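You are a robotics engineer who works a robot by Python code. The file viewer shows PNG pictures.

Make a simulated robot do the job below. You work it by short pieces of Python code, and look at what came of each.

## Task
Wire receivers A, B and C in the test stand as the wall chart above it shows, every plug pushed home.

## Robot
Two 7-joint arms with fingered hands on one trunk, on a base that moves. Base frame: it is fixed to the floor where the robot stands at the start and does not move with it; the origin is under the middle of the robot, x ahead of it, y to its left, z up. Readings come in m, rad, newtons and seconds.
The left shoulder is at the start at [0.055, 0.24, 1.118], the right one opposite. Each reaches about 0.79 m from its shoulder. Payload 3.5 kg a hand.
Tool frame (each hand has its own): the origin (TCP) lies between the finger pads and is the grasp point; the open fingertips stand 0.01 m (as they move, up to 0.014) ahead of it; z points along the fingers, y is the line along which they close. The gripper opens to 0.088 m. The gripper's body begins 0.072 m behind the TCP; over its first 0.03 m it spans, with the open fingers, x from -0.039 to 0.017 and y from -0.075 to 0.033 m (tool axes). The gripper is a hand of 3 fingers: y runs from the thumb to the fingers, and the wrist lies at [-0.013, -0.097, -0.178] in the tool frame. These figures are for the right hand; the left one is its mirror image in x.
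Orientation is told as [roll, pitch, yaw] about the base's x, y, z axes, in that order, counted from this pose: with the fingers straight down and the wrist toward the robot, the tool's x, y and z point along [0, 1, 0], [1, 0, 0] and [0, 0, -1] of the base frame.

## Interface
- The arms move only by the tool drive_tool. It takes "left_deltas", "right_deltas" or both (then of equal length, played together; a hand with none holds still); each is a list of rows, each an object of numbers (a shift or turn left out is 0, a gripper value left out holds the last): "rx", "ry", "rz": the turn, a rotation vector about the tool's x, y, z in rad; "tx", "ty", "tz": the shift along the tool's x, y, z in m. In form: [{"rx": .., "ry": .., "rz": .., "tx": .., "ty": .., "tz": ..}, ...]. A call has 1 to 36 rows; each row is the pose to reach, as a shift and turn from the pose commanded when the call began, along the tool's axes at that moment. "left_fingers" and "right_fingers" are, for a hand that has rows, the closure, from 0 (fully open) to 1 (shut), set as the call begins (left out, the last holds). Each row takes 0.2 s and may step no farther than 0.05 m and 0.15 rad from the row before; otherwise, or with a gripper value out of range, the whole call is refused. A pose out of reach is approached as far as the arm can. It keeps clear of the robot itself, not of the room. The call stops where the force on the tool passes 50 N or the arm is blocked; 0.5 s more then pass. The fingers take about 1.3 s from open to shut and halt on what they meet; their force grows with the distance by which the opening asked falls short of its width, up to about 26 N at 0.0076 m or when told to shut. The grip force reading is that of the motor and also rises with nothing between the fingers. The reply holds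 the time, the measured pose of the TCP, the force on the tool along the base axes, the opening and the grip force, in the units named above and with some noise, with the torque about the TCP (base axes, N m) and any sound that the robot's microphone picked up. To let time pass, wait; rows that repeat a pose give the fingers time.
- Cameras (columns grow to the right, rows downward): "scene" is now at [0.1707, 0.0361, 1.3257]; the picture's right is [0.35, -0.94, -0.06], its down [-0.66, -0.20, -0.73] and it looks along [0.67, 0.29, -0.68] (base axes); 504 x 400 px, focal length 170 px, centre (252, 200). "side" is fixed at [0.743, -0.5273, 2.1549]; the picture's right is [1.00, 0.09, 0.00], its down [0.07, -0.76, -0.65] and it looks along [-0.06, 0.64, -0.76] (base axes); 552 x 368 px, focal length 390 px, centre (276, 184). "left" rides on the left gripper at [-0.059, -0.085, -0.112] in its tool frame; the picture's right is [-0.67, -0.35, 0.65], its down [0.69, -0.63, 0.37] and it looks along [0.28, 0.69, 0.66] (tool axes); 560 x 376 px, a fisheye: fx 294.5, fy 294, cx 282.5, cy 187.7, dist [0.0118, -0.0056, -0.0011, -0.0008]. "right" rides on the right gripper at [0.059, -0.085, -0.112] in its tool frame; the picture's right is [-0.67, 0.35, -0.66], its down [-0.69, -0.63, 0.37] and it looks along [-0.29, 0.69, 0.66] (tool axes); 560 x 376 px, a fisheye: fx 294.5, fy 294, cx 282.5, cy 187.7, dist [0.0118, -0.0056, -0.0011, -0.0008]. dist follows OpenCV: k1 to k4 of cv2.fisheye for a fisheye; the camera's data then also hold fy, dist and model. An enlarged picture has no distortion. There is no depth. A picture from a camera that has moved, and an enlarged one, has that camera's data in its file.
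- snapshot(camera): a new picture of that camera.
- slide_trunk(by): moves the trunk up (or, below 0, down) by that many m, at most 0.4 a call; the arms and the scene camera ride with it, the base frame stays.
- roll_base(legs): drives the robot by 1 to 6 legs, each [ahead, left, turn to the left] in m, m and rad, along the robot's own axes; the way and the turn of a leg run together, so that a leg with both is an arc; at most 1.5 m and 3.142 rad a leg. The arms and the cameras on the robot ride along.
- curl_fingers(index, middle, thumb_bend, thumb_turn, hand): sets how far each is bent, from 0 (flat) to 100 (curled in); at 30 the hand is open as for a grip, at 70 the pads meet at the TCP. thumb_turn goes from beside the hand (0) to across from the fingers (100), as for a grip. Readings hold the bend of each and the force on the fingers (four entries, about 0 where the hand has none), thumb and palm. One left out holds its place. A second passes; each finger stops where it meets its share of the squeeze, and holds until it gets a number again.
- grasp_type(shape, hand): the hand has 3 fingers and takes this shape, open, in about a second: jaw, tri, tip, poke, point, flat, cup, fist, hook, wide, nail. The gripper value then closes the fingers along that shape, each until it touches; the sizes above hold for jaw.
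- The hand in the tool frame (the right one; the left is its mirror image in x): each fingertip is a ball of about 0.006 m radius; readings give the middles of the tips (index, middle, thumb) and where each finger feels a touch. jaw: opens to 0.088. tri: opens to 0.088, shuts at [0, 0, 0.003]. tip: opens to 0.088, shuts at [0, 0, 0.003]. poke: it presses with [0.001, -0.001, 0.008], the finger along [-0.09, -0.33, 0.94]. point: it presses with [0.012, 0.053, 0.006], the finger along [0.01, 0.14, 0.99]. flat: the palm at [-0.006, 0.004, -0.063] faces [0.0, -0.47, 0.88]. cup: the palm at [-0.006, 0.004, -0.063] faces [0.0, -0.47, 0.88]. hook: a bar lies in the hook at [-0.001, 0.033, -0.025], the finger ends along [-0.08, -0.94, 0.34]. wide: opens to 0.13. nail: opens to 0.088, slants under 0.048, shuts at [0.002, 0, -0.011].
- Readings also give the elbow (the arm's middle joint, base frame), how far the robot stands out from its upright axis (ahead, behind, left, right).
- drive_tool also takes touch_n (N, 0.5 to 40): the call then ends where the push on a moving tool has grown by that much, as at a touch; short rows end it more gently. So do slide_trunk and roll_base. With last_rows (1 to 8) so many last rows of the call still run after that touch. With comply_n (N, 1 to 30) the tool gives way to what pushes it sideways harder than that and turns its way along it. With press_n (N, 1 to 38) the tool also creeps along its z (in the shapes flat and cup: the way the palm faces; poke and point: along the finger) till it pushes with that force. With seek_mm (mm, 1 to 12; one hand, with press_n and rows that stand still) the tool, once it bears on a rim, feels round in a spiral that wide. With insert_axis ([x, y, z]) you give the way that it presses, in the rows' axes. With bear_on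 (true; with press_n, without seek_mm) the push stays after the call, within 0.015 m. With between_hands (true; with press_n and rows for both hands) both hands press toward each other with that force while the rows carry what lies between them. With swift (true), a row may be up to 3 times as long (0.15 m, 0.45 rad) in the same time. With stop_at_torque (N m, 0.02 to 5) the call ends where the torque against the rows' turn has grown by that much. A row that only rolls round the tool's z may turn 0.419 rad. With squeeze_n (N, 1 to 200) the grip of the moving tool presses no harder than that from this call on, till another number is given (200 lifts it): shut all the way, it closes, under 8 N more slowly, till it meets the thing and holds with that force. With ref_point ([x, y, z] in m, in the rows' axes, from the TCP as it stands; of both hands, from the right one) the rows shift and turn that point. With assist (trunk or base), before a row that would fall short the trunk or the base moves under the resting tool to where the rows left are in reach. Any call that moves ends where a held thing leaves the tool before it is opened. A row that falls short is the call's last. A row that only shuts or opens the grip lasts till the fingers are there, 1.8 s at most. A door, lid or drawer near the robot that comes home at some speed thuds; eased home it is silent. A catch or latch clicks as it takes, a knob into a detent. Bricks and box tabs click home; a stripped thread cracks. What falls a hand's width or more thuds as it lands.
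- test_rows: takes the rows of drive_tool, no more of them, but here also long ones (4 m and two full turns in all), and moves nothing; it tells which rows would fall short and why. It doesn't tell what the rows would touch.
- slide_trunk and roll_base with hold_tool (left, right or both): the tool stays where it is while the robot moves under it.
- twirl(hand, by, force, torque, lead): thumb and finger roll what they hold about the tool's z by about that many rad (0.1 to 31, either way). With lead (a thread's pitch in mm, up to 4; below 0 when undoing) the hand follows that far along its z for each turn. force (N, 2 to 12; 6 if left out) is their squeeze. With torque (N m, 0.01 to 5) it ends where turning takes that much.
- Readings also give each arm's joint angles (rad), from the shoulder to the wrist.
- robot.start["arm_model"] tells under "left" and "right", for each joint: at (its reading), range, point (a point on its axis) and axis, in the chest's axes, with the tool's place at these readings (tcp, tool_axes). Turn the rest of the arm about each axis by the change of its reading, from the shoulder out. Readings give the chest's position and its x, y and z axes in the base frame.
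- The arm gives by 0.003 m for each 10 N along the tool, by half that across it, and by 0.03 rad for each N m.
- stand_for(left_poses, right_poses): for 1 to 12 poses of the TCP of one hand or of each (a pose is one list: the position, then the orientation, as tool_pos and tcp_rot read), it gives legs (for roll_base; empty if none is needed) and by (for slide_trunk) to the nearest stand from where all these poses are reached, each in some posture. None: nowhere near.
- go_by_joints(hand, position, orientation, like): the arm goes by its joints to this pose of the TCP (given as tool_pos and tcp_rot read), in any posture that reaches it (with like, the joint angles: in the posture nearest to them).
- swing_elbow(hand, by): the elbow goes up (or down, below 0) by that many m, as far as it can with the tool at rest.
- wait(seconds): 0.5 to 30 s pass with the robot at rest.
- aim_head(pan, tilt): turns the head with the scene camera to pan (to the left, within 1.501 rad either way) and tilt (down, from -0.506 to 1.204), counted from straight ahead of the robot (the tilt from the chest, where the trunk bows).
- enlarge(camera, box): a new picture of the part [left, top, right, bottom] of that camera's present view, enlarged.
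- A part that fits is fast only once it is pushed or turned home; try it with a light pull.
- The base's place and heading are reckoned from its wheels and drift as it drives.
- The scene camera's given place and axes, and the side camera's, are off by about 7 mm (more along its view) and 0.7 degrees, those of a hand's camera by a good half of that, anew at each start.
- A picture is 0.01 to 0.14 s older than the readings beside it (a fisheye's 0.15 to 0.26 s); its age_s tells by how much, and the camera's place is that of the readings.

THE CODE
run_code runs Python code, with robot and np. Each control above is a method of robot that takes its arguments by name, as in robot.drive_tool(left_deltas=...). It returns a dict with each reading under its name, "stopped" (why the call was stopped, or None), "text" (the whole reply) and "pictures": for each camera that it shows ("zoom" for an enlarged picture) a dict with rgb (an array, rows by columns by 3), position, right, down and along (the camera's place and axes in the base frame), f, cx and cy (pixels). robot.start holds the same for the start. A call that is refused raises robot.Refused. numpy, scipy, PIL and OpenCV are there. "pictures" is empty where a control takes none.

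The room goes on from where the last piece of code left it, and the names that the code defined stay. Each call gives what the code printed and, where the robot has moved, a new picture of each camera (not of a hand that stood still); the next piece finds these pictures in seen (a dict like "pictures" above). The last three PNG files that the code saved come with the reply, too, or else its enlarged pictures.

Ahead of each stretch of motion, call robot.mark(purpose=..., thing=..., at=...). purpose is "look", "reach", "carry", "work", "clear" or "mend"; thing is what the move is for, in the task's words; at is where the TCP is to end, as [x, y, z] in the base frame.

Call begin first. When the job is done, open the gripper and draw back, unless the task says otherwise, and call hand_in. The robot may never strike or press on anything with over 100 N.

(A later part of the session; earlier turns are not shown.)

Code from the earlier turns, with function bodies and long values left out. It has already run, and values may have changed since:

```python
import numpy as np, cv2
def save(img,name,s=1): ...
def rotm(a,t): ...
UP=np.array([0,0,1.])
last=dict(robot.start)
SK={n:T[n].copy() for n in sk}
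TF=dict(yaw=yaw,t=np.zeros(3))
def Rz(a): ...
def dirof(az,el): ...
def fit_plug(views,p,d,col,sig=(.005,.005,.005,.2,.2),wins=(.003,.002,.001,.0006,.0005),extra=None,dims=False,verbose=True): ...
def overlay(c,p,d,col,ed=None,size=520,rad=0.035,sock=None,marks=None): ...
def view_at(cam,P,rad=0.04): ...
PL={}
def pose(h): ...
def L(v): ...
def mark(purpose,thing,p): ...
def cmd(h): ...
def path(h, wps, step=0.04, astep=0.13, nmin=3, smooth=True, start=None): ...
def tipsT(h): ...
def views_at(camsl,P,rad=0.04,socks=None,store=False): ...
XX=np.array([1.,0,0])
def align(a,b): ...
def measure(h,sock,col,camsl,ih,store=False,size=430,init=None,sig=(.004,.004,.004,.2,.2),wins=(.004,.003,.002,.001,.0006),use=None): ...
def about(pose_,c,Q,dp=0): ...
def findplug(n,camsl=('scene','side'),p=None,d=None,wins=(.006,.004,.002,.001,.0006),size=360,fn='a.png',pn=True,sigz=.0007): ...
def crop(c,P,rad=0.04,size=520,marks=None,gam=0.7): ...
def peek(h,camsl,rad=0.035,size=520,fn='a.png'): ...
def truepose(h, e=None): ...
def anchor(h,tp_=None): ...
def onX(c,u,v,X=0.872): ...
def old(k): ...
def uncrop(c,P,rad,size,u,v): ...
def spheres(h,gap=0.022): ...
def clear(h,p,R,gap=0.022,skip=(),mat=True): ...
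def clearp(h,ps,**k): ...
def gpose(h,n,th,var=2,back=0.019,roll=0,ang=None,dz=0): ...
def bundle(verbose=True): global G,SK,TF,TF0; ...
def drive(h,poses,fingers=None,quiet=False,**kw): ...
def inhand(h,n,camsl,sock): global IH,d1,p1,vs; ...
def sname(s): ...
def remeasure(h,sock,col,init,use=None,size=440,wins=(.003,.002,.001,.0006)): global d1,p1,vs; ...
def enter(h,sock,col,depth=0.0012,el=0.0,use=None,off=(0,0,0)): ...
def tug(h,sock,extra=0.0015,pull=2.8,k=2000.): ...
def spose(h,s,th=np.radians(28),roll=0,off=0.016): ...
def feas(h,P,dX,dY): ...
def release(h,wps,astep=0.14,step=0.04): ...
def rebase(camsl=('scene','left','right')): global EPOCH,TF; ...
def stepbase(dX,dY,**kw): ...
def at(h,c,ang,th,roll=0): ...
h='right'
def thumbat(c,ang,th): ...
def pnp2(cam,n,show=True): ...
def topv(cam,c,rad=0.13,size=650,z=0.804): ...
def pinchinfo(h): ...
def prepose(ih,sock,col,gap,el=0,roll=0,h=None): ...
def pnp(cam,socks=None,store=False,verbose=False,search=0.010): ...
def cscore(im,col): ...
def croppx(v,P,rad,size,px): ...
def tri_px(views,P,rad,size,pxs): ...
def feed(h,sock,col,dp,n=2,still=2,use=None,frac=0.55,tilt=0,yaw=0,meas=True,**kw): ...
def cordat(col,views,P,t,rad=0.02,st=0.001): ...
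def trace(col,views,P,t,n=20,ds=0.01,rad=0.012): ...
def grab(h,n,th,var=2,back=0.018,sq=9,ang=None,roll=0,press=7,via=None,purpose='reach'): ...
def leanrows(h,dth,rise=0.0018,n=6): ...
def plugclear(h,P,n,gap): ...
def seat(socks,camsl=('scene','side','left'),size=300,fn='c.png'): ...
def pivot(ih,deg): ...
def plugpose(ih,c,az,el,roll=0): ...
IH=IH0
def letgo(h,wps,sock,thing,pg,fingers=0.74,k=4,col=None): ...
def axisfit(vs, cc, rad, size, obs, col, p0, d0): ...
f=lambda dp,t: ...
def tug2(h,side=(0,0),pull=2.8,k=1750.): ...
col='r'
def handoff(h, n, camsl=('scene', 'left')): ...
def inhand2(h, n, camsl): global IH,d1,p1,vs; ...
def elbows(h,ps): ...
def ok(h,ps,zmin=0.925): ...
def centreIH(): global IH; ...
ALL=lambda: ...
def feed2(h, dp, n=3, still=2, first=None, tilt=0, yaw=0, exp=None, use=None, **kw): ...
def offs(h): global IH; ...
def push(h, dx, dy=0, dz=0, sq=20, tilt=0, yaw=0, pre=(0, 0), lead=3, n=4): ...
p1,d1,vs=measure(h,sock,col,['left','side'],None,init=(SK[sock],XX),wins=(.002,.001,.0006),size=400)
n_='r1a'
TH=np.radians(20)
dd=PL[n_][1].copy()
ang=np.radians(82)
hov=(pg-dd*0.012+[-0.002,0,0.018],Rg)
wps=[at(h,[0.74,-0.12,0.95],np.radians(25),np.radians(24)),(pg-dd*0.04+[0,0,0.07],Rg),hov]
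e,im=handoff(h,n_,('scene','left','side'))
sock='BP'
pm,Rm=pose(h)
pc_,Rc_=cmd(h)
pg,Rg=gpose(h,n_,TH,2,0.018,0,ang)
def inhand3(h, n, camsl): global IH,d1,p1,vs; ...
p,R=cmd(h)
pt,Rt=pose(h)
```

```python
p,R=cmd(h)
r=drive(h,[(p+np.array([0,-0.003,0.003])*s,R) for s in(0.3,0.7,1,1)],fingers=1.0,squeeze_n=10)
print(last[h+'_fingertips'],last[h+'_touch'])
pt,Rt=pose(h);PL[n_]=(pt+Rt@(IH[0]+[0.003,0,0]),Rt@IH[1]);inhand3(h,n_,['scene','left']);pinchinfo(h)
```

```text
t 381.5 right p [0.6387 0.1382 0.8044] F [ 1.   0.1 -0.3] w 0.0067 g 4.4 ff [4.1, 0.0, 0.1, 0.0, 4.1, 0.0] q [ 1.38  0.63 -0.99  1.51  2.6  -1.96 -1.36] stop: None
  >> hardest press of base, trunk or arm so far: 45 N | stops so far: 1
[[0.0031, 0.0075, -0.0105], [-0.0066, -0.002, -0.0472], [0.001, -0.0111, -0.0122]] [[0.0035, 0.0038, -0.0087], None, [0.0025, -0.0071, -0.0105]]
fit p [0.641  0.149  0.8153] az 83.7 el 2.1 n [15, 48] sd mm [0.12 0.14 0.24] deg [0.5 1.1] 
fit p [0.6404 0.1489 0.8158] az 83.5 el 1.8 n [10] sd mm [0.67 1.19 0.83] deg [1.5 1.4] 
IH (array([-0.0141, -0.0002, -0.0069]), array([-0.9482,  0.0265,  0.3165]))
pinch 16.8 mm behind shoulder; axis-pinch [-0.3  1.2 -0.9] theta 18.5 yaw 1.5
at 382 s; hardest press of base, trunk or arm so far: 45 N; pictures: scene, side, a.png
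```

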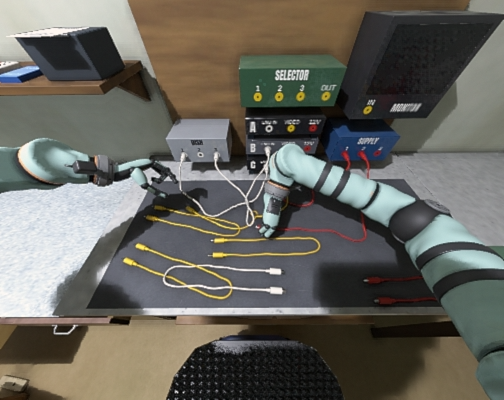

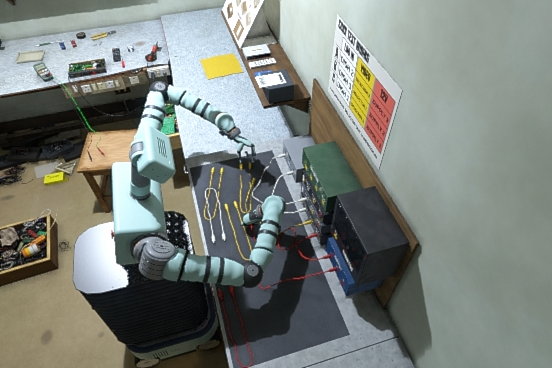

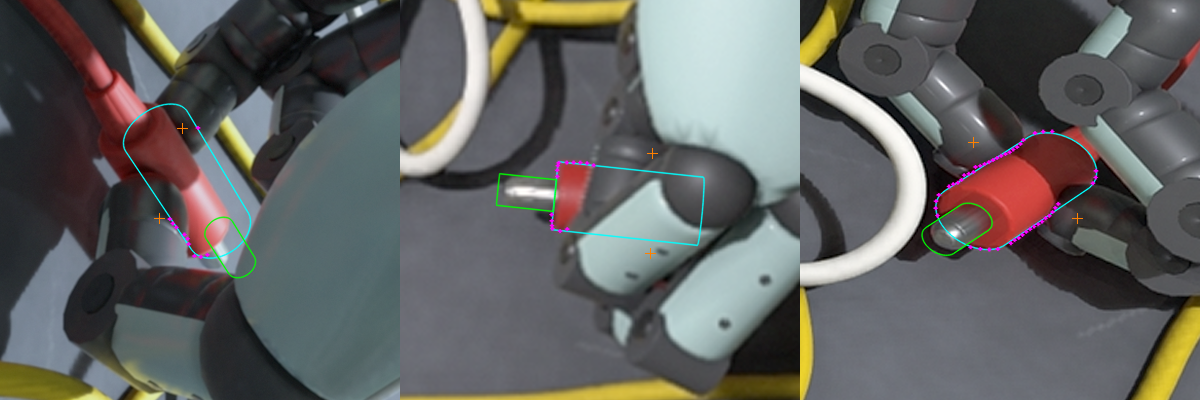

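```python
c=tipsT(h)[[0,2]].mean(0)
vv=views_at(['left',h,'side'],c,rad=0.03)
save(np.hstack([crop(v,c,0.025,620,gam=0.6) for v in vv]),'a.png');print(vv[0]['position'],c)
```

```text
[0.6237 0.4306 1.0512] [0.6397 0.1321 0.8143]
at 382 s; hardest press of base, trunk or arm so far: 45 N; pictures: a.png
```

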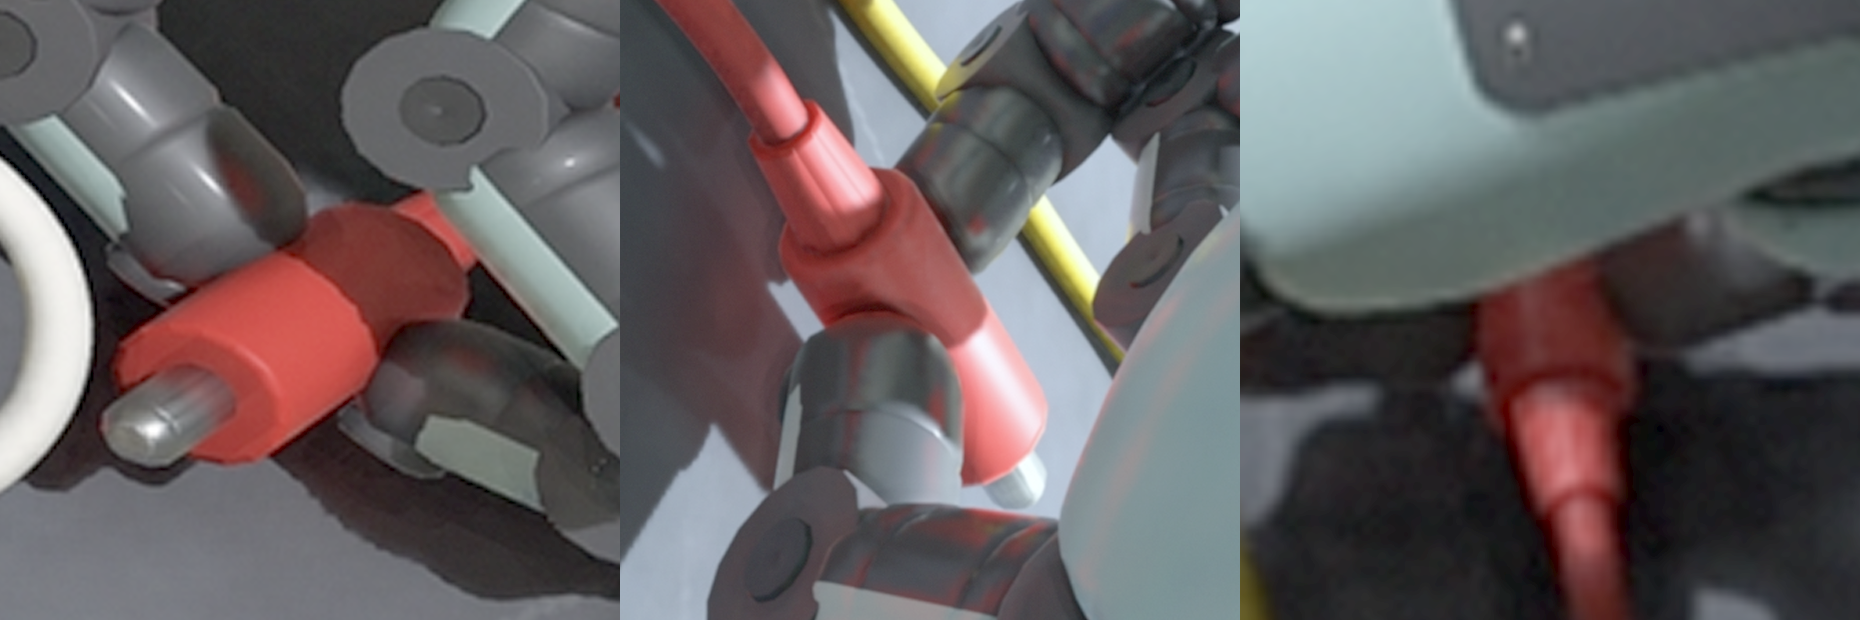

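```python
p,R=cmd(h);mark('mend','red lead plug',p-[0,0,0.01])
zax=PL[n_][0][2]-0.017*PL[n_][1][2]
r=drive(h,[(p-np.array([0,0,zax-0.8075])*s,R) for s in(0.4,0.8,1,1)])
ang=np.arctan2(PL[n_][1][1],PL[n_][1][0])-np.radians(1.5)
p,R=cmd(h);c=p+R@np.array(last[h+'_fingertips'])[[0,2]].mean(0);c2=c-dd*0.0012+[0,0,0.0015]
TH=np.radians(2);up=at(h,c2,ang,TH)
ps=[(p,R)]+path(h,[up],astep=0.12);assert ok(h,ps)
r=drive(h,ps,fingers=0.84,squeeze_n=6)
findplug(n_,('scene','left'));print(c2,PL[n_][0]-0.018*PL[n_][1])
```

```text
t 382.4 right p [0.6392 0.1367 0.7975] F [-0.3  0.1  0.5] w 0.0067 g 4.2 ff [4.1, 0.1, 0.1, 0.0, 4.1, 0.0] q [ 1.36  0.63 -0.99  1.5   2.59 -1.96 -1.37] stop: None
  >> hardest press of base, trunk or arm so far: 45 N | stops so far: 1
elbow lowest [ 0.563 -0.159  0.953] row 0 end [ 0.58 -0.12  0.99] ikerr 0.000
t 384.6 right p [0.6385 0.1318 0.7988] F [ 0.4 -0.1  0.3] w 0.0144 g 0.1 ff [0.0, 0.1, 0.0, 0.0, 0.1, 0.1] q [ 1.56  0.55 -1.2   1.38  2.71 -2.11 -1.14] stop: None
  >> hardest press of base, trunk or arm so far: 45 N | stops so far: 1
fit p [0.6404 0.1483 0.8073] az 88.0 el 2.1 n [2, 45] sd mm [0.11 0.76 0.65] deg [0.5 0.6] 
[0.6399 0.1309 0.8107] [0.6398 0.1303 0.8067]
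at 385 s; hardest press of base, trunk or arm so far: 45 N; pictures: scene, right, side, a.png
```

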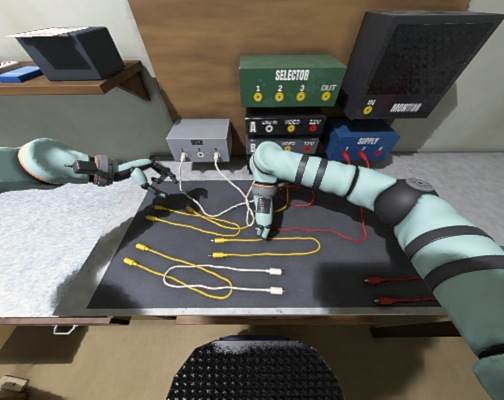

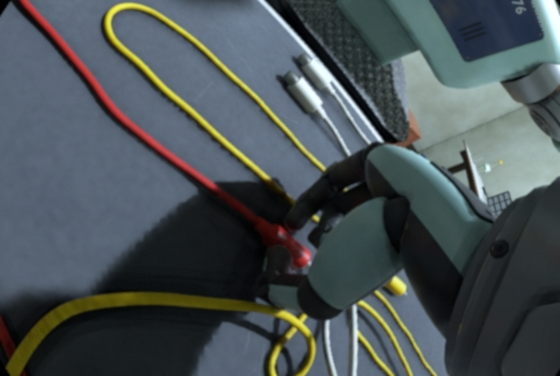

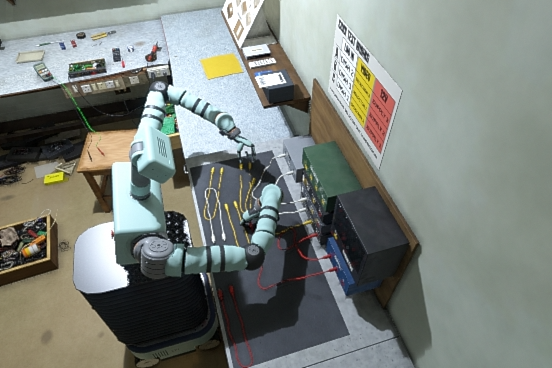

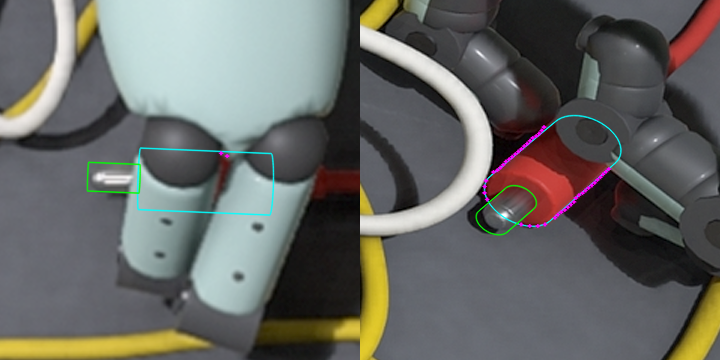

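```python
PL[n_]=(PL[n_][0],dirof(np.radians(87),0))
pg,Rg=gpose(h,n_,TH,2,0.0185,0,ang)
sep=grab(h,n_,TH,back=0.0185,ang=ang,sq=6,press=3,via=[(pg+[0,0,0.002],Rg)],purpose='mend')
inhand3(h,n_,['left']);pinchinfo(h)
for a in(28,34,40):
    print(a,ok(h,leanrows(h,a,n=6)))
```

```text
elbow lowest [ 0.583 -0.117  0.991] row 2 end [ 0.58 -0.12  0.99] ikerr 0.000
  >> hardest press of base, trunk or arm so far: 45 N | stops so far: 1
  >> hardest press of base, trunk or arm so far: 45 N | stops so far: 1
  >> hardest press of base, trunk or arm so far: 45 N | stops so far: 1
t 386.6 right p [0.6395 0.131  0.7955] F [-0.5  0.1  3.2] w 0.0146 g 0.0 ff [2.4, 0.0, 0.1, 0.1, 0.1, 0.0] q [ 1.55  0.55 -1.2   1.37  2.71 -2.1  -1.15] stop: None
t 388.2 right p [0.6393 0.131  0.7949] F [-1.6 -0.3  3.3] w 0.0086 g 5.6 ff [6.5, 0.0, 0.1, 0.0, 4.1, 0.0] q [ 1.55  0.55 -1.2   1.37  2.7  -2.1  -1.15] stop: None
  >> hardest press of base, trunk or arm so far: 45 N | stops so far: 1
[[ 0.0025  0.0095 -0.0114]
 [ 0.0021 -0.0111 -0.0127]] [[0.0026, 0.006, -0.0092], None, [0.0016, -0.007, -0.0115]]
tip separation 20.6
fit p [0.6389 0.1489 0.8079] az 88.0 el 0.5 n [40] sd mm [0.17 1.95 1.82] deg [1.1 7.2] 
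fit p [0.6395 0.1477 0.8081] az 87.1 el -0.1 n [29] sd mm [0.71 0.83 0.96] deg [1.2 1.4] 
IH (array([-0.0169,  0.002 , -0.0127]), array([-0.9959,  0.0841,  0.0337]))
pinch 19.4 mm behind shoulder; axis-pinch [ 0.1  1.2 -1.3] theta 1.9 yaw 4.8
elbow lowest [ 0.548 -0.176  0.932] row 5 end [ 0.55 -0.18  0.93] ikerr 0.000
28 True
elbow lowest [ 0.539 -0.183  0.919] row 5 end [ 0.54 -0.18  0.92] ikerr 0.000
ELBOW TOO LOW
34 False
elbow lowest [ 0.529 -0.189  0.905] row 5 end [ 0.53 -0.19  0.91] ikerr 0.000
ELBOW TOO LOW
40 False
at 388 s; hardest press of base, trunk or arm so far: 45 N; pictures: scene, right, side, a.png
```

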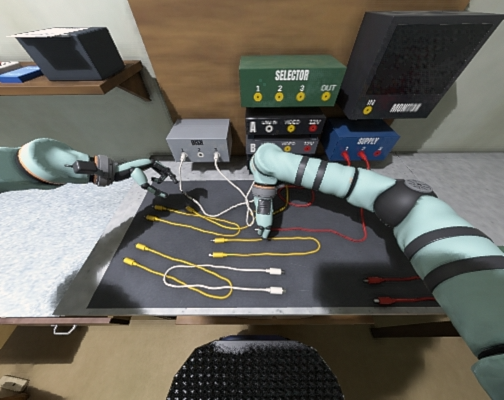

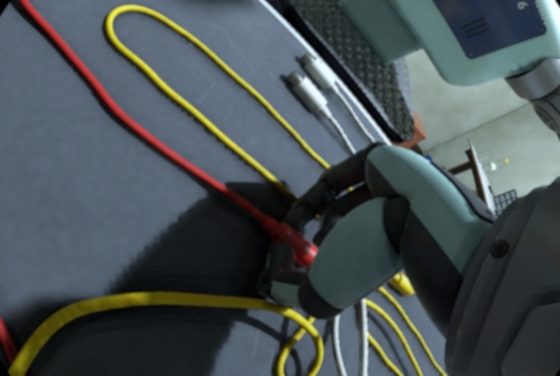

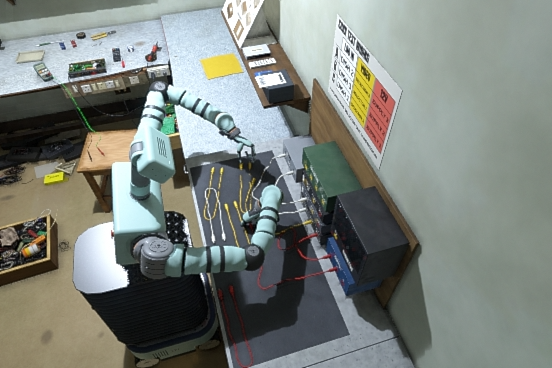

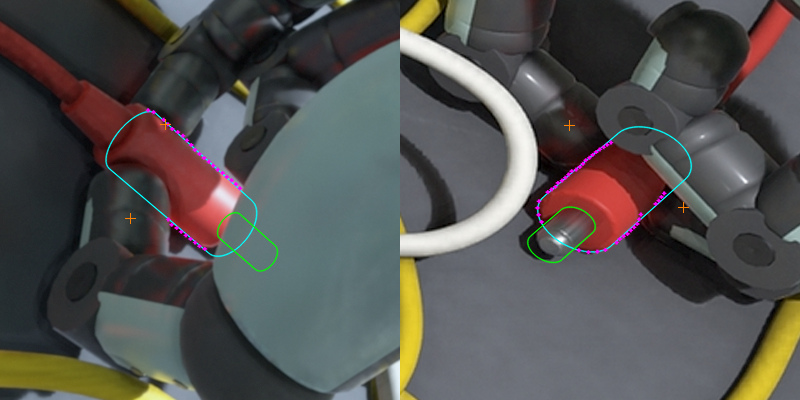

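```python
mark('carry','red lead plug to receiver B 12V',spose(h,sock)[0])
ps=leanrows(h,32,rise=0.0012,n=6);ps+=[ps[-1]];assert ok(h,ps,zmin=0.915)
r=drive(h,ps);print(last[h+'_fingertips'],last[h+'_touch'],last[h+'_elbow'])
c=tipsT(h)[[0,2]].mean(0);d0=dirof(np.radians(87),np.radians(8));PL[n_]=(c+d0*0.018,d0)
inhand3(h,n_,['scene','left']);pinchinfo(h)
```

```text
elbow lowest [ 0.542 -0.181  0.923] row 5 end [ 0.54 -0.18  0.92] ikerr 0.000
t 389.8 right p [0.6402 0.1327 0.7996] F [ 0.5 -0.   2.9] w 0.0078 g 6.0 ff [5.1, 0.0, 0.0, 0.0, 5.5, 0.0] q [ 1.22  0.66 -0.84  1.53  2.6  -1.92 -1.57] stop: None
  >> hardest press of base, trunk or arm so far: 45 N | stops so far: 1
[[0.0025, 0.0095, -0.0114], [-0.0072, -0.0022, -0.0492], [0.0009, -0.0112, -0.0124]] [[0.0019, 0.005, -0.0096], None, [0.0021, -0.0072, -0.0109]] [0.5704, 0.0506, 0.9215]
fit p [0.6396 0.145  0.8128] az 88.4 el 11.8 n [28, 53] sd mm [0.11 0.15 0.23] deg [0.4 0.8] 
fit p [0.6396 0.1451 0.8134] az 89.0 el 12.9 n [24] sd mm [0.62 1.18 0.43] deg [1.4 1.2] 
IH (array([-0.0178,  0.0026, -0.0047]), array([-0.9281,  0.1127,  0.3548]))
pinch 21.0 mm behind shoulder; axis-pinch [ 0.   1.1 -0.2] theta 20.8 yaw 6.5
at 390 s; hardest press of base, trunk or arm so far: 45 N; pictures: scene, right, side, a.png
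```

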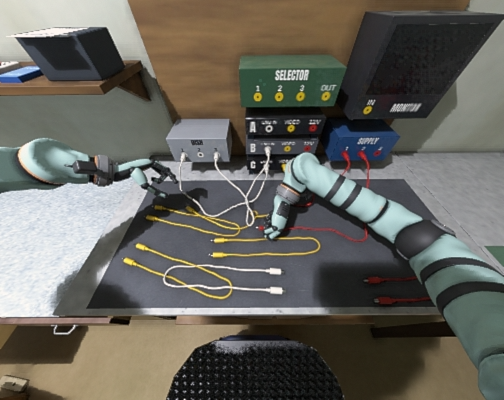

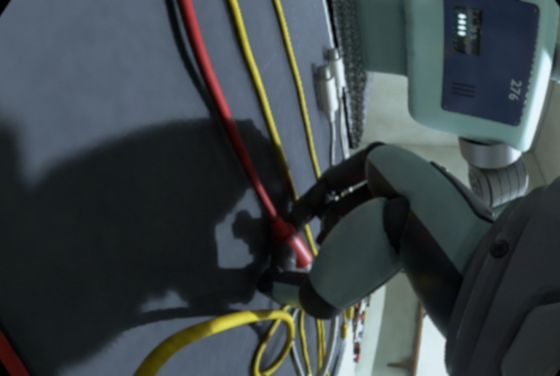

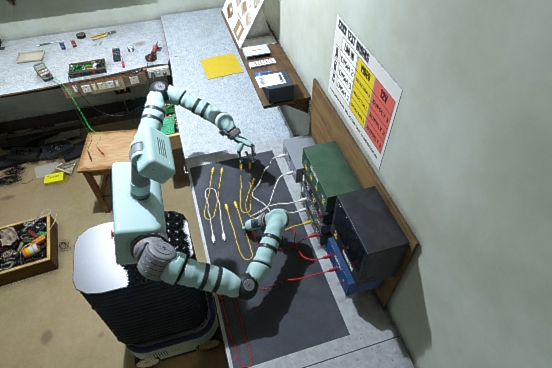

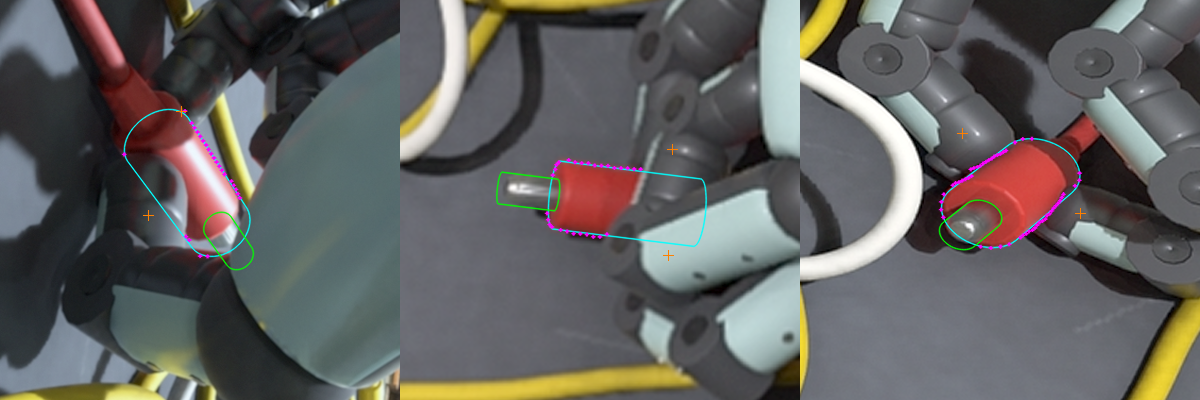

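```python
p,R=cmd(h)
r=drive(h,[(p+np.array([0,-0.003,0.010])*s,R) for s in(0.3,0.75,1)],fingers=1.0,squeeze_n=9)
IHe=pivot(IH,2)
pre=prepose(IHe,sock,col,0.010,el=4)
w1=plugpose(IH,[0.635,0.10,0.87],72,14)
w2=plugpose(IHe,[0.69,0.01,0.93],25,12)
w3=plugpose(IHe,[0.79,-0.016,0.925],2,7)
ps=path(h,[w1,w2,w3,pre],step=0.04);ps+=[ps[-1]]*2;print(len(ps));clearp(h,ps[2:],gap=0.01);assert ok(h,ps,zmin=0.915)
r=drive(h,ps,fingers=1.0,squeeze_n=10)
print(last[h+'_fingertips'],last[h+'_touch'],last[h+'_elbow'])
p1,d1,vs=measure(h,sock,col,ALL(),IHe)
```

```text
t 390.8 right p [0.6392 0.1286 0.8086] F [ 0.3 -0.5  0.1] w 0.0078 g 9.3 ff [7.7, 0.1, 0.0, 0.0, 7.6, 0.0] q [ 1.23  0.68 -0.84  1.55  2.62 -1.92 -1.56] stop: None
  >> hardest press of base, trunk or arm so far: 45 N | stops so far: 1
17
clearance 24.4 mm midPIP-rec row 12/15
elbow lowest [ 0.537 -0.199  0.929] row 0 end [ 0.53 -0.25  1.01] ikerr 0.000
t 394.3 right p [ 0.8375 -0.018   0.9082] F [ 0.1 -0.6 -0.1] w 0.0078 g 9.9 ff [7.7, 0.0, 0.0, 0.0, 7.7, 0.1] q [ 1.35  0.98 -0.72  1.44  1.99 -1.34 -0.59] stop: None
  >> hardest press of base, trunk or arm so far: 45 N | stops so far: 1
[[0.0025, 0.0095, -0.0114], [-0.0072, -0.0022, -0.0492], [0.0025, -0.0108, -0.0118]] [[0.0017, 0.0041, -0.0103], None, [0.0024, -0.0061, -0.0123]] [0.5884, -0.0194, 1.0094]
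fit p [ 0.8488 -0.0177  0.9209] az -2.8 el 8.8 n [40, 22, 38, 1] sd mm [0.18 0.1  0.14] deg [0.4 0.6] 
tip-socket mm [-13.3  -1.8   1.1] shoulder [-23.2  -1.3  -0.4] in hand [-0.0152  0.0017 -0.0074] [-0.9691  0.0666  0.2375]
at 394 s; hardest press of base, trunk or arm so far: 45 N; pictures: scene, right, side, a.png
```

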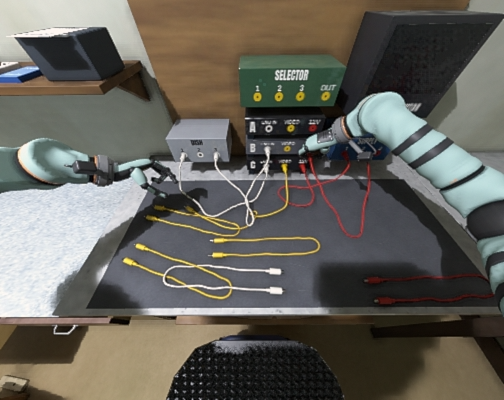

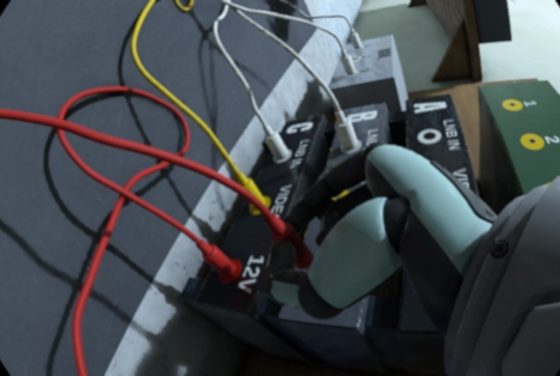

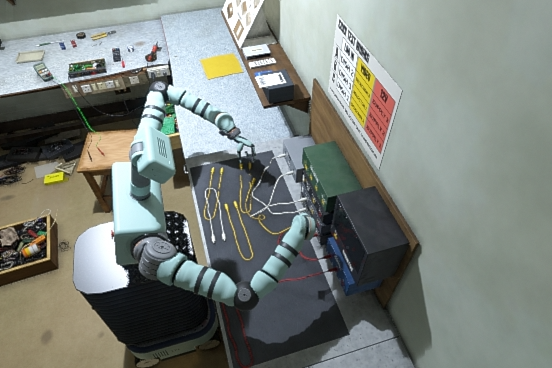

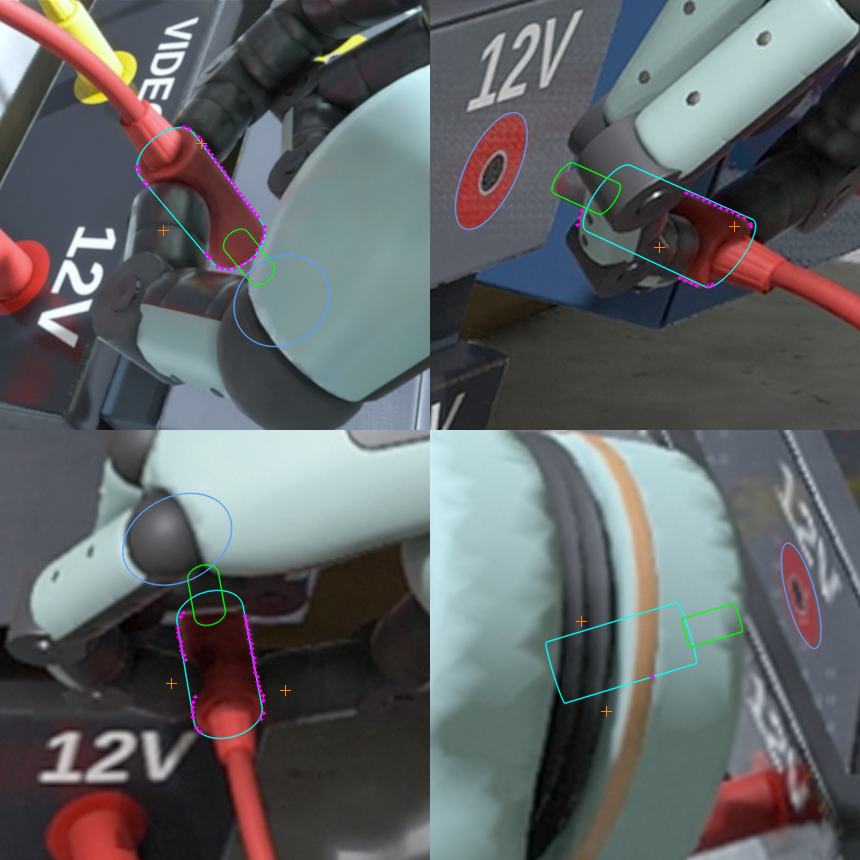

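```python
P=cmd(h);tip=p1+d1*0.01;a=about(P,tip,align(d1,dirof(0,np.radians(5))),SK[sock]+XX*0.005-tip);print(clear(h,*a,gap=0.008))
enter(h,sock,col,depth=0.0012,el=5,use=(h,'left','scene'))
```

```text
(np.float64(0.006187783743686677), 'midPIP', 'rec')
clearance 3.2 mm midPIP-rec row 0/1
t 396.6 right p [ 0.8498 -0.0188  0.9081] F [-2.  -0.5  0.5] w 0.0064 g 10.2 ff [8.4, 0.0, 0.0, 0.0, 8.9, 0.0] q [ 1.42  0.92 -0.74  1.26  2.09 -1.45 -0.67] stop: None
  >> hardest press of base, trunk or arm so far: 45 N | stops so far: 1
[[0.004, 0.008, -0.0115], [-0.0072, -0.0022, -0.0492], [0.0015, -0.0115, -0.0107]] [[0.0039, 0.0054, -0.0099], None, [0.0032, -0.0072, -0.0113]]
fit p [ 0.8634 -0.0166  0.9204] az 2.2 el 3.3 n [35, 22, 47] sd mm [0.12 0.13 0.15] deg [0.5 0.5] 
tip-socket mm [ 1.4  0.2 -0.3] shoulder [-8.6 -0.1 -0.9] in hand [-0.0168  0.0031 -0.0072] [-0.9559  0.1012  0.2757]
at 397 s; hardest press of base, trunk or arm so far: 45 N; pictures: scene, right, side, a.png
```

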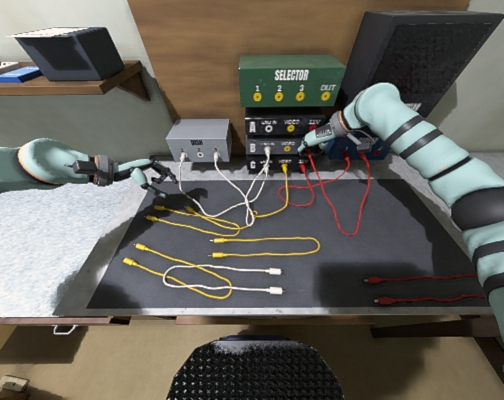

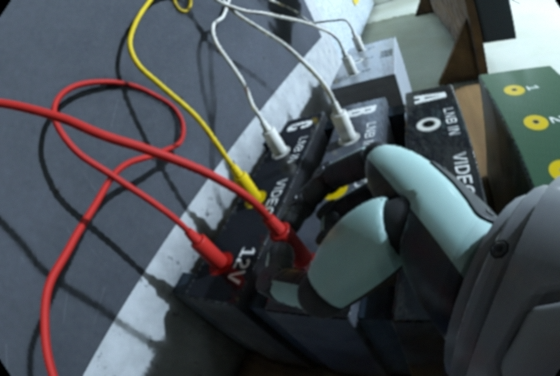

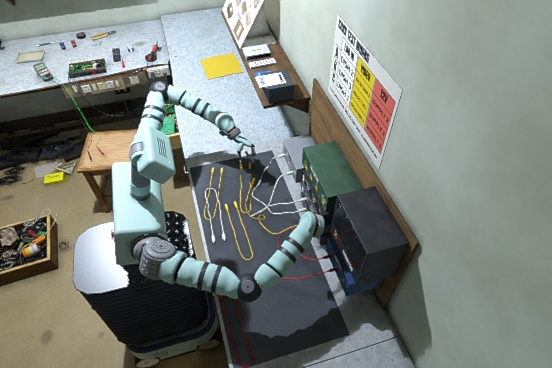

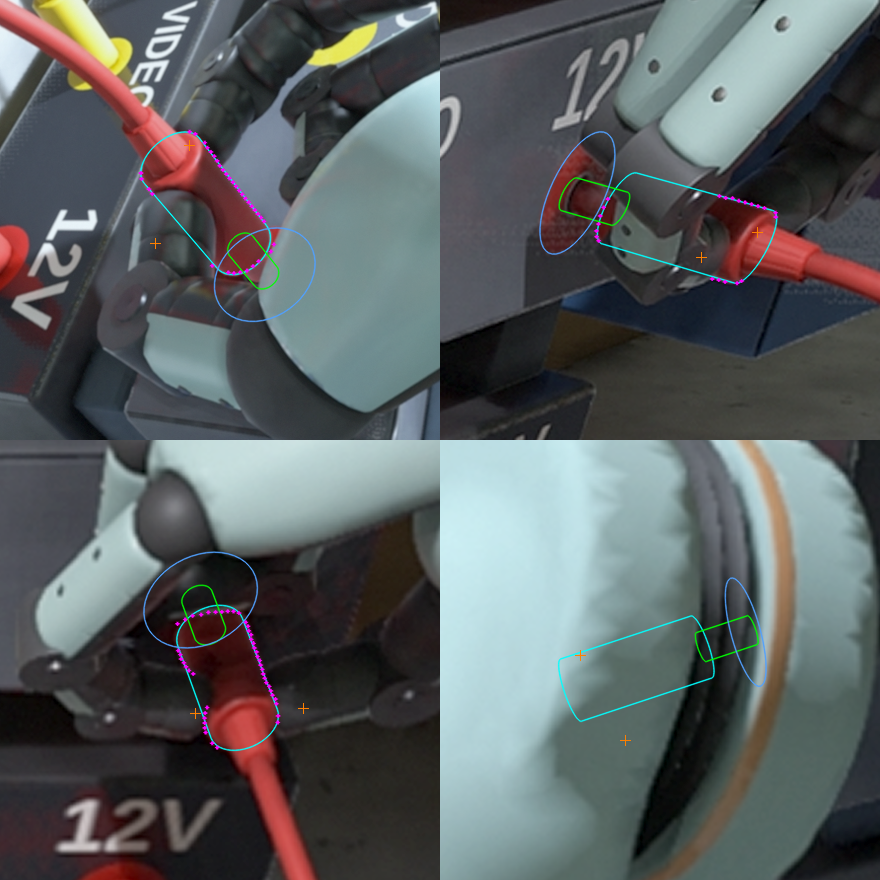

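```python
F0=[2.0]
r=feed2(h,[0.0062,0.0004,0.0014],n=3,still=1,tilt=3,use=(h,'left','scene'));offs(h)
```

```text
clear (np.float64(0.0048689446832038755), 'midPIP', 'rec')
t 397.5 right p [ 0.8553 -0.0167  0.9114] F [-6.6  0.8 -1.6] w 0.0066 g 10.4 ff [9.4, 0.1, 0.0, 0.0, 9.4, 0.0] q [ 1.41  0.91 -0.72  1.27  2.05 -1.41 -0.69] stop: None
  >> hardest press of base, trunk or arm so far: 45 N | stops so far: 1
[[0.004, 0.008, -0.0115], [-0.0072, -0.0022, -0.0492], [0.0027, -0.0113, -0.0112]] [[0.0035, 0.0039, -0.0093], None, [0.0028, -0.0068, -0.0113]]
fit p [ 0.8662 -0.0162  0.9214] az -1.3 el 5.1 n [34, 17, 47] sd mm [0.19 0.13 0.15] deg [0.5 0.5] 
tip-socket mm [4.1 0.  1. ] shoulder [-5.8  0.3  0.1] in hand [-0.0137  0.0014 -0.0053] [-0.9572  0.0441  0.286 ]
pinch 16.8 mm behind shoulder; axis-pinch [-0.2 -0.3 -0.5] theta 16.5 yaw 2.4
axis-pinch (table) [-0.1 -0.3  0.5] pinch-socket [-22.5   1.   -1.9]
at 398 s; hardest press of base, trunk or arm so far: 45 N; pictures: scene, right, side, a.png
```

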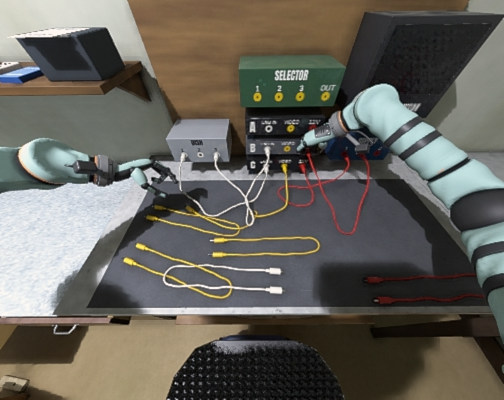

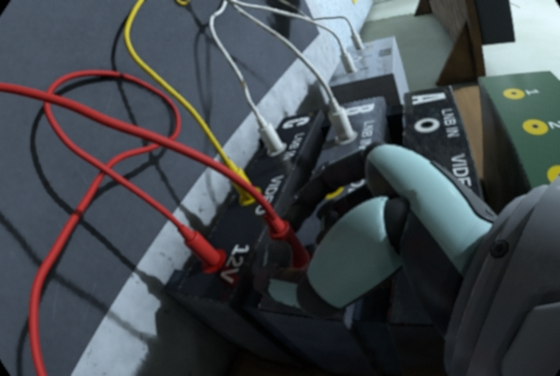

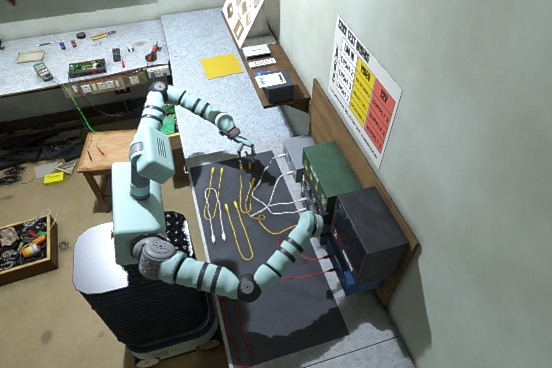

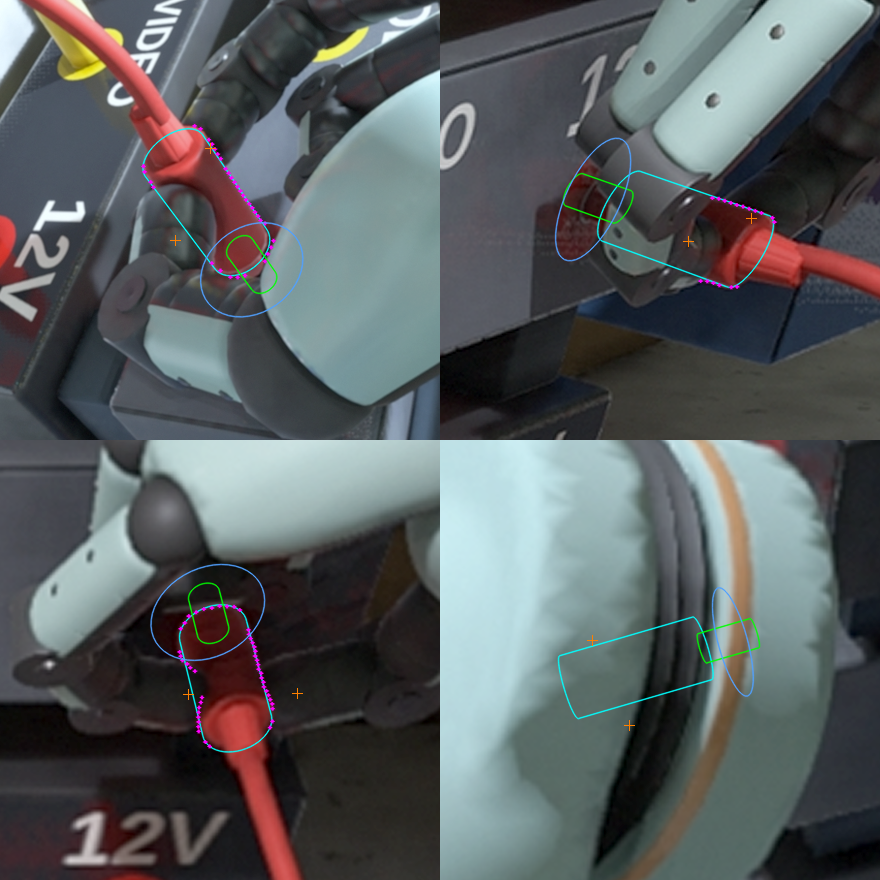

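```python
NC=np.array([0.003,-0.0017,-0.0109])   # middle of the tips when shut on a boot (right hand)
def pinchT(h,tp=None,closed=False):
    pt,Rt=tp or truepose(h);c=NC*[1 if h=='right' else -1,1,1] if closed else np.array(last[h+'_fingertips'])[[0,2]].mean(0);return pt+Rt@c
def toboot(h,tilt=0,fingers=0.83,back=0.032,use=None,yaw=0):
    F=Rz(TF['yaw']).T@np.array(last[h+'_contact_force'])+[0,0,0.3]
    c=pinchT(h,closed=True)-F/np.array([2100,2500,2500]);d=d1+0.25*(XX-d1);d/=np.linalg.norm(d);dp=(p1-back*d)-c;print('move',np.round(dp*1000,1))
    p,R=cmd(h);cc=p+R@(NC*[1 if h=='right' else -1,1,1]);u=np.array([F[0]/2100*0.8,0,0])
    f=lambda s: about((p,R),cc,rotm(UP,np.radians(yaw)*s)@rotm(np.array([0,1.,0]),-np.radians(tilt)*s),u+(dp-u)*s)
    ps=[f(s) for s in(0,0.15,0.5,0.85,1,1,1)];clearp(h,ps,gap=0.016,skip=(sock,))
    r=drive(h,ps,fingers=fingers,squeeze_n=8)
    remeasure(h,sock,col,(p1,d),use or ALL());print('shut tips would be off by',np.round((pinchT(h,closed=True)-(p1-back*d1))*1000,1))
def home(h,back=0.032,force=21,use=None,level=0.8,dz=0,dy=0):
    c=pinchT(h,closed=True);dp=(p1-back*d1)-c+[0,dy,dz];p,R=cmd(h);dx=(SK[sock][0]-p1[0])+0.002+force/2100
    lv=np.array([0,d1[1],d1[2]])*back*level;print('centre',np.round(dp*1000,1),'push %.1f'%(dx*1000),'level',np.round(lv*1000,1))
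    r=drive(h,[(p+dp,R)]*4,fingers=1.0,squeeze_n=8);t=np.array(last[h+'_fingertips']);ff=last[h+'_finger forces'];print(t[[0,2]],last.get(h+'_touch'))
    if not(0.0115<np.linalg.norm(t[0]-t[2])<0.0185 and min(ff[0],ff[4])>1.5): print('boot pinch doubtful');remeasure(h,sock,col,(p1,d1),use or ALL());return r
    n=6;ps=[(p+dp+lv*min(1,(i+1)/3)+XX*dx*(i+1)/n,R) for i in range(n)];ps+=[ps[-1]];clearp(h,ps,gap=0.006,skip=(sock,))
    r=drive(h,ps);print(last[h+'_fingertips'],last.get(h+'_touch'))
    remeasure(h,sock,col,(SK[sock]-XX*(0.0003 if 'snap' in r['text'] else 0.003),XX),use or ALL());return r
toboot(h,tilt=4,use=(h,'left','scene'))
```

```text
move [-18.9   0.2  -0.4]
clearance 7.4 mm midPIP-rec row 0/7
t 399.3 right p [ 0.8401 -0.0168  0.9101] F [ 0.3 -0.  -0.1] w 0.0151 g 0.0 ff [0.1, 0.0, 0.1, 0.0, 0.0, 0.0] q [ 1.34  0.98 -0.7   1.44  1.97 -1.33 -0.67] stop: None
  >> hardest press of base, trunk or arm so far: 45 N | stops so far: 1
fit p [ 0.8666 -0.016   0.9207] az -0.5 el 5.7 n [24, 25, 22] sd mm [0.18 0.18 0.11] deg [0.6 0.5] 
tip-socket mm [4.5 0.3 0.4] shoulder [-5.4  0.4 -0.6] in hand [-0.0283  0.0024  0.0019] [-0.9386  0.0491  0.3416]
shut tips would be off by [-0.6 -0.9  2. ]
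at 399 s; hardest press of base, trunk or arm so far: 45 N; pictures: scene, right, side, a.png
```

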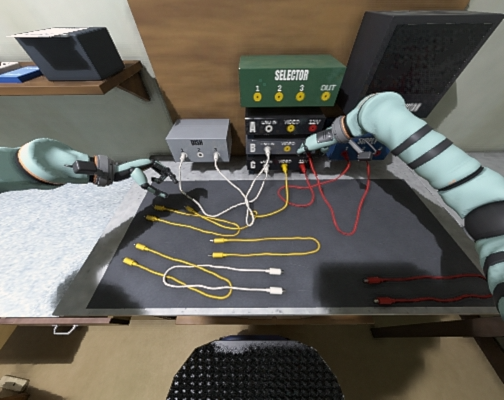

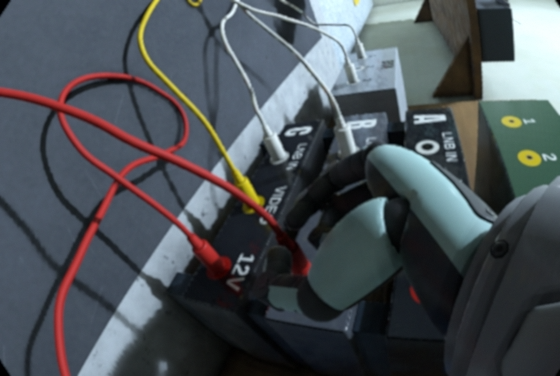

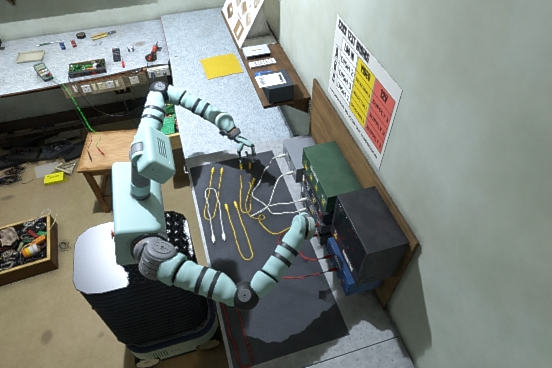

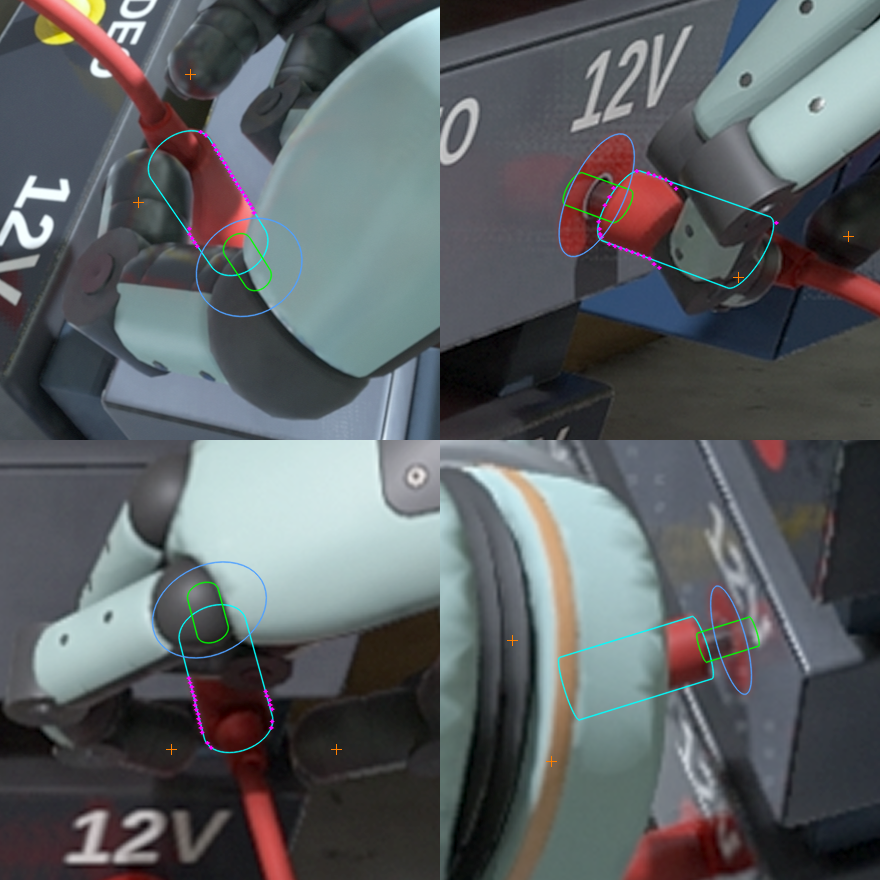

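```python
r=home(h,force=17,use=(h,'left','scene'),level=0.9)
```

```text
centre [ 0.6  0.8 -2. ] push 15.5 level [ 0.  -0.3  2.9]
t 400.5 right p [ 0.8411 -0.0167  0.9082] F [ 0.5  0.8 -0.5] w 0.0036 g 8.1 ff [4.7, 0.0, 0.0, 0.0, 4.1, 0.0] q [ 1.34  0.97 -0.7   1.44  1.97 -1.33 -0.67] stop: None
  >> hardest press of base, trunk or arm so far: 45 N | stops so far: 1
[[ 0.0037  0.0052 -0.0117]
 [ 0.0019 -0.0105 -0.0122]] [[0.0025, 0.0005, -0.0096], None, [0.0022, -0.0055, -0.0109]]
clearance 9.1 mm midPIP-rec row 5/7
t 402.2 right p [ 0.8486 -0.0148  0.9124] F [-22.7  -0.7  -4.5] w 0.0041 g 8.3 ff [25.2, 0.1, 0.1, 0.1, 11.4, 0.0] q [ 1.36  0.94 -0.7   1.38  1.97 -1.34 -0.7 ] stop: None
  >> heard: snap | hardest press of base, trunk or arm so far: 45 N | stops so far: 1
[[0.0037, 0.0052, -0.0117], [-0.0073, -0.0019, -0.0491], [0.0027, -0.0105, -0.0116]] [[0.0001, 0.0011, -0.0079], None, [0.003, -0.0065, -0.012]]
fit p [ 0.8743 -0.0161  0.9218] az -1.4 el 0.1 n [18, 25, 21] sd mm [0.19 0.27 0.16] deg [0.9 0.6] 
tip-socket mm [12.3  0.1  0.5] shoulder [2.3 0.3 0.5] in hand [-0.0273  0.0003  0.0029] [-0.898   0.0358  0.4386]
at 402 s; hardest press of base, trunk or arm so far: 45 N; pictures: scene, right, side, a.png
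```

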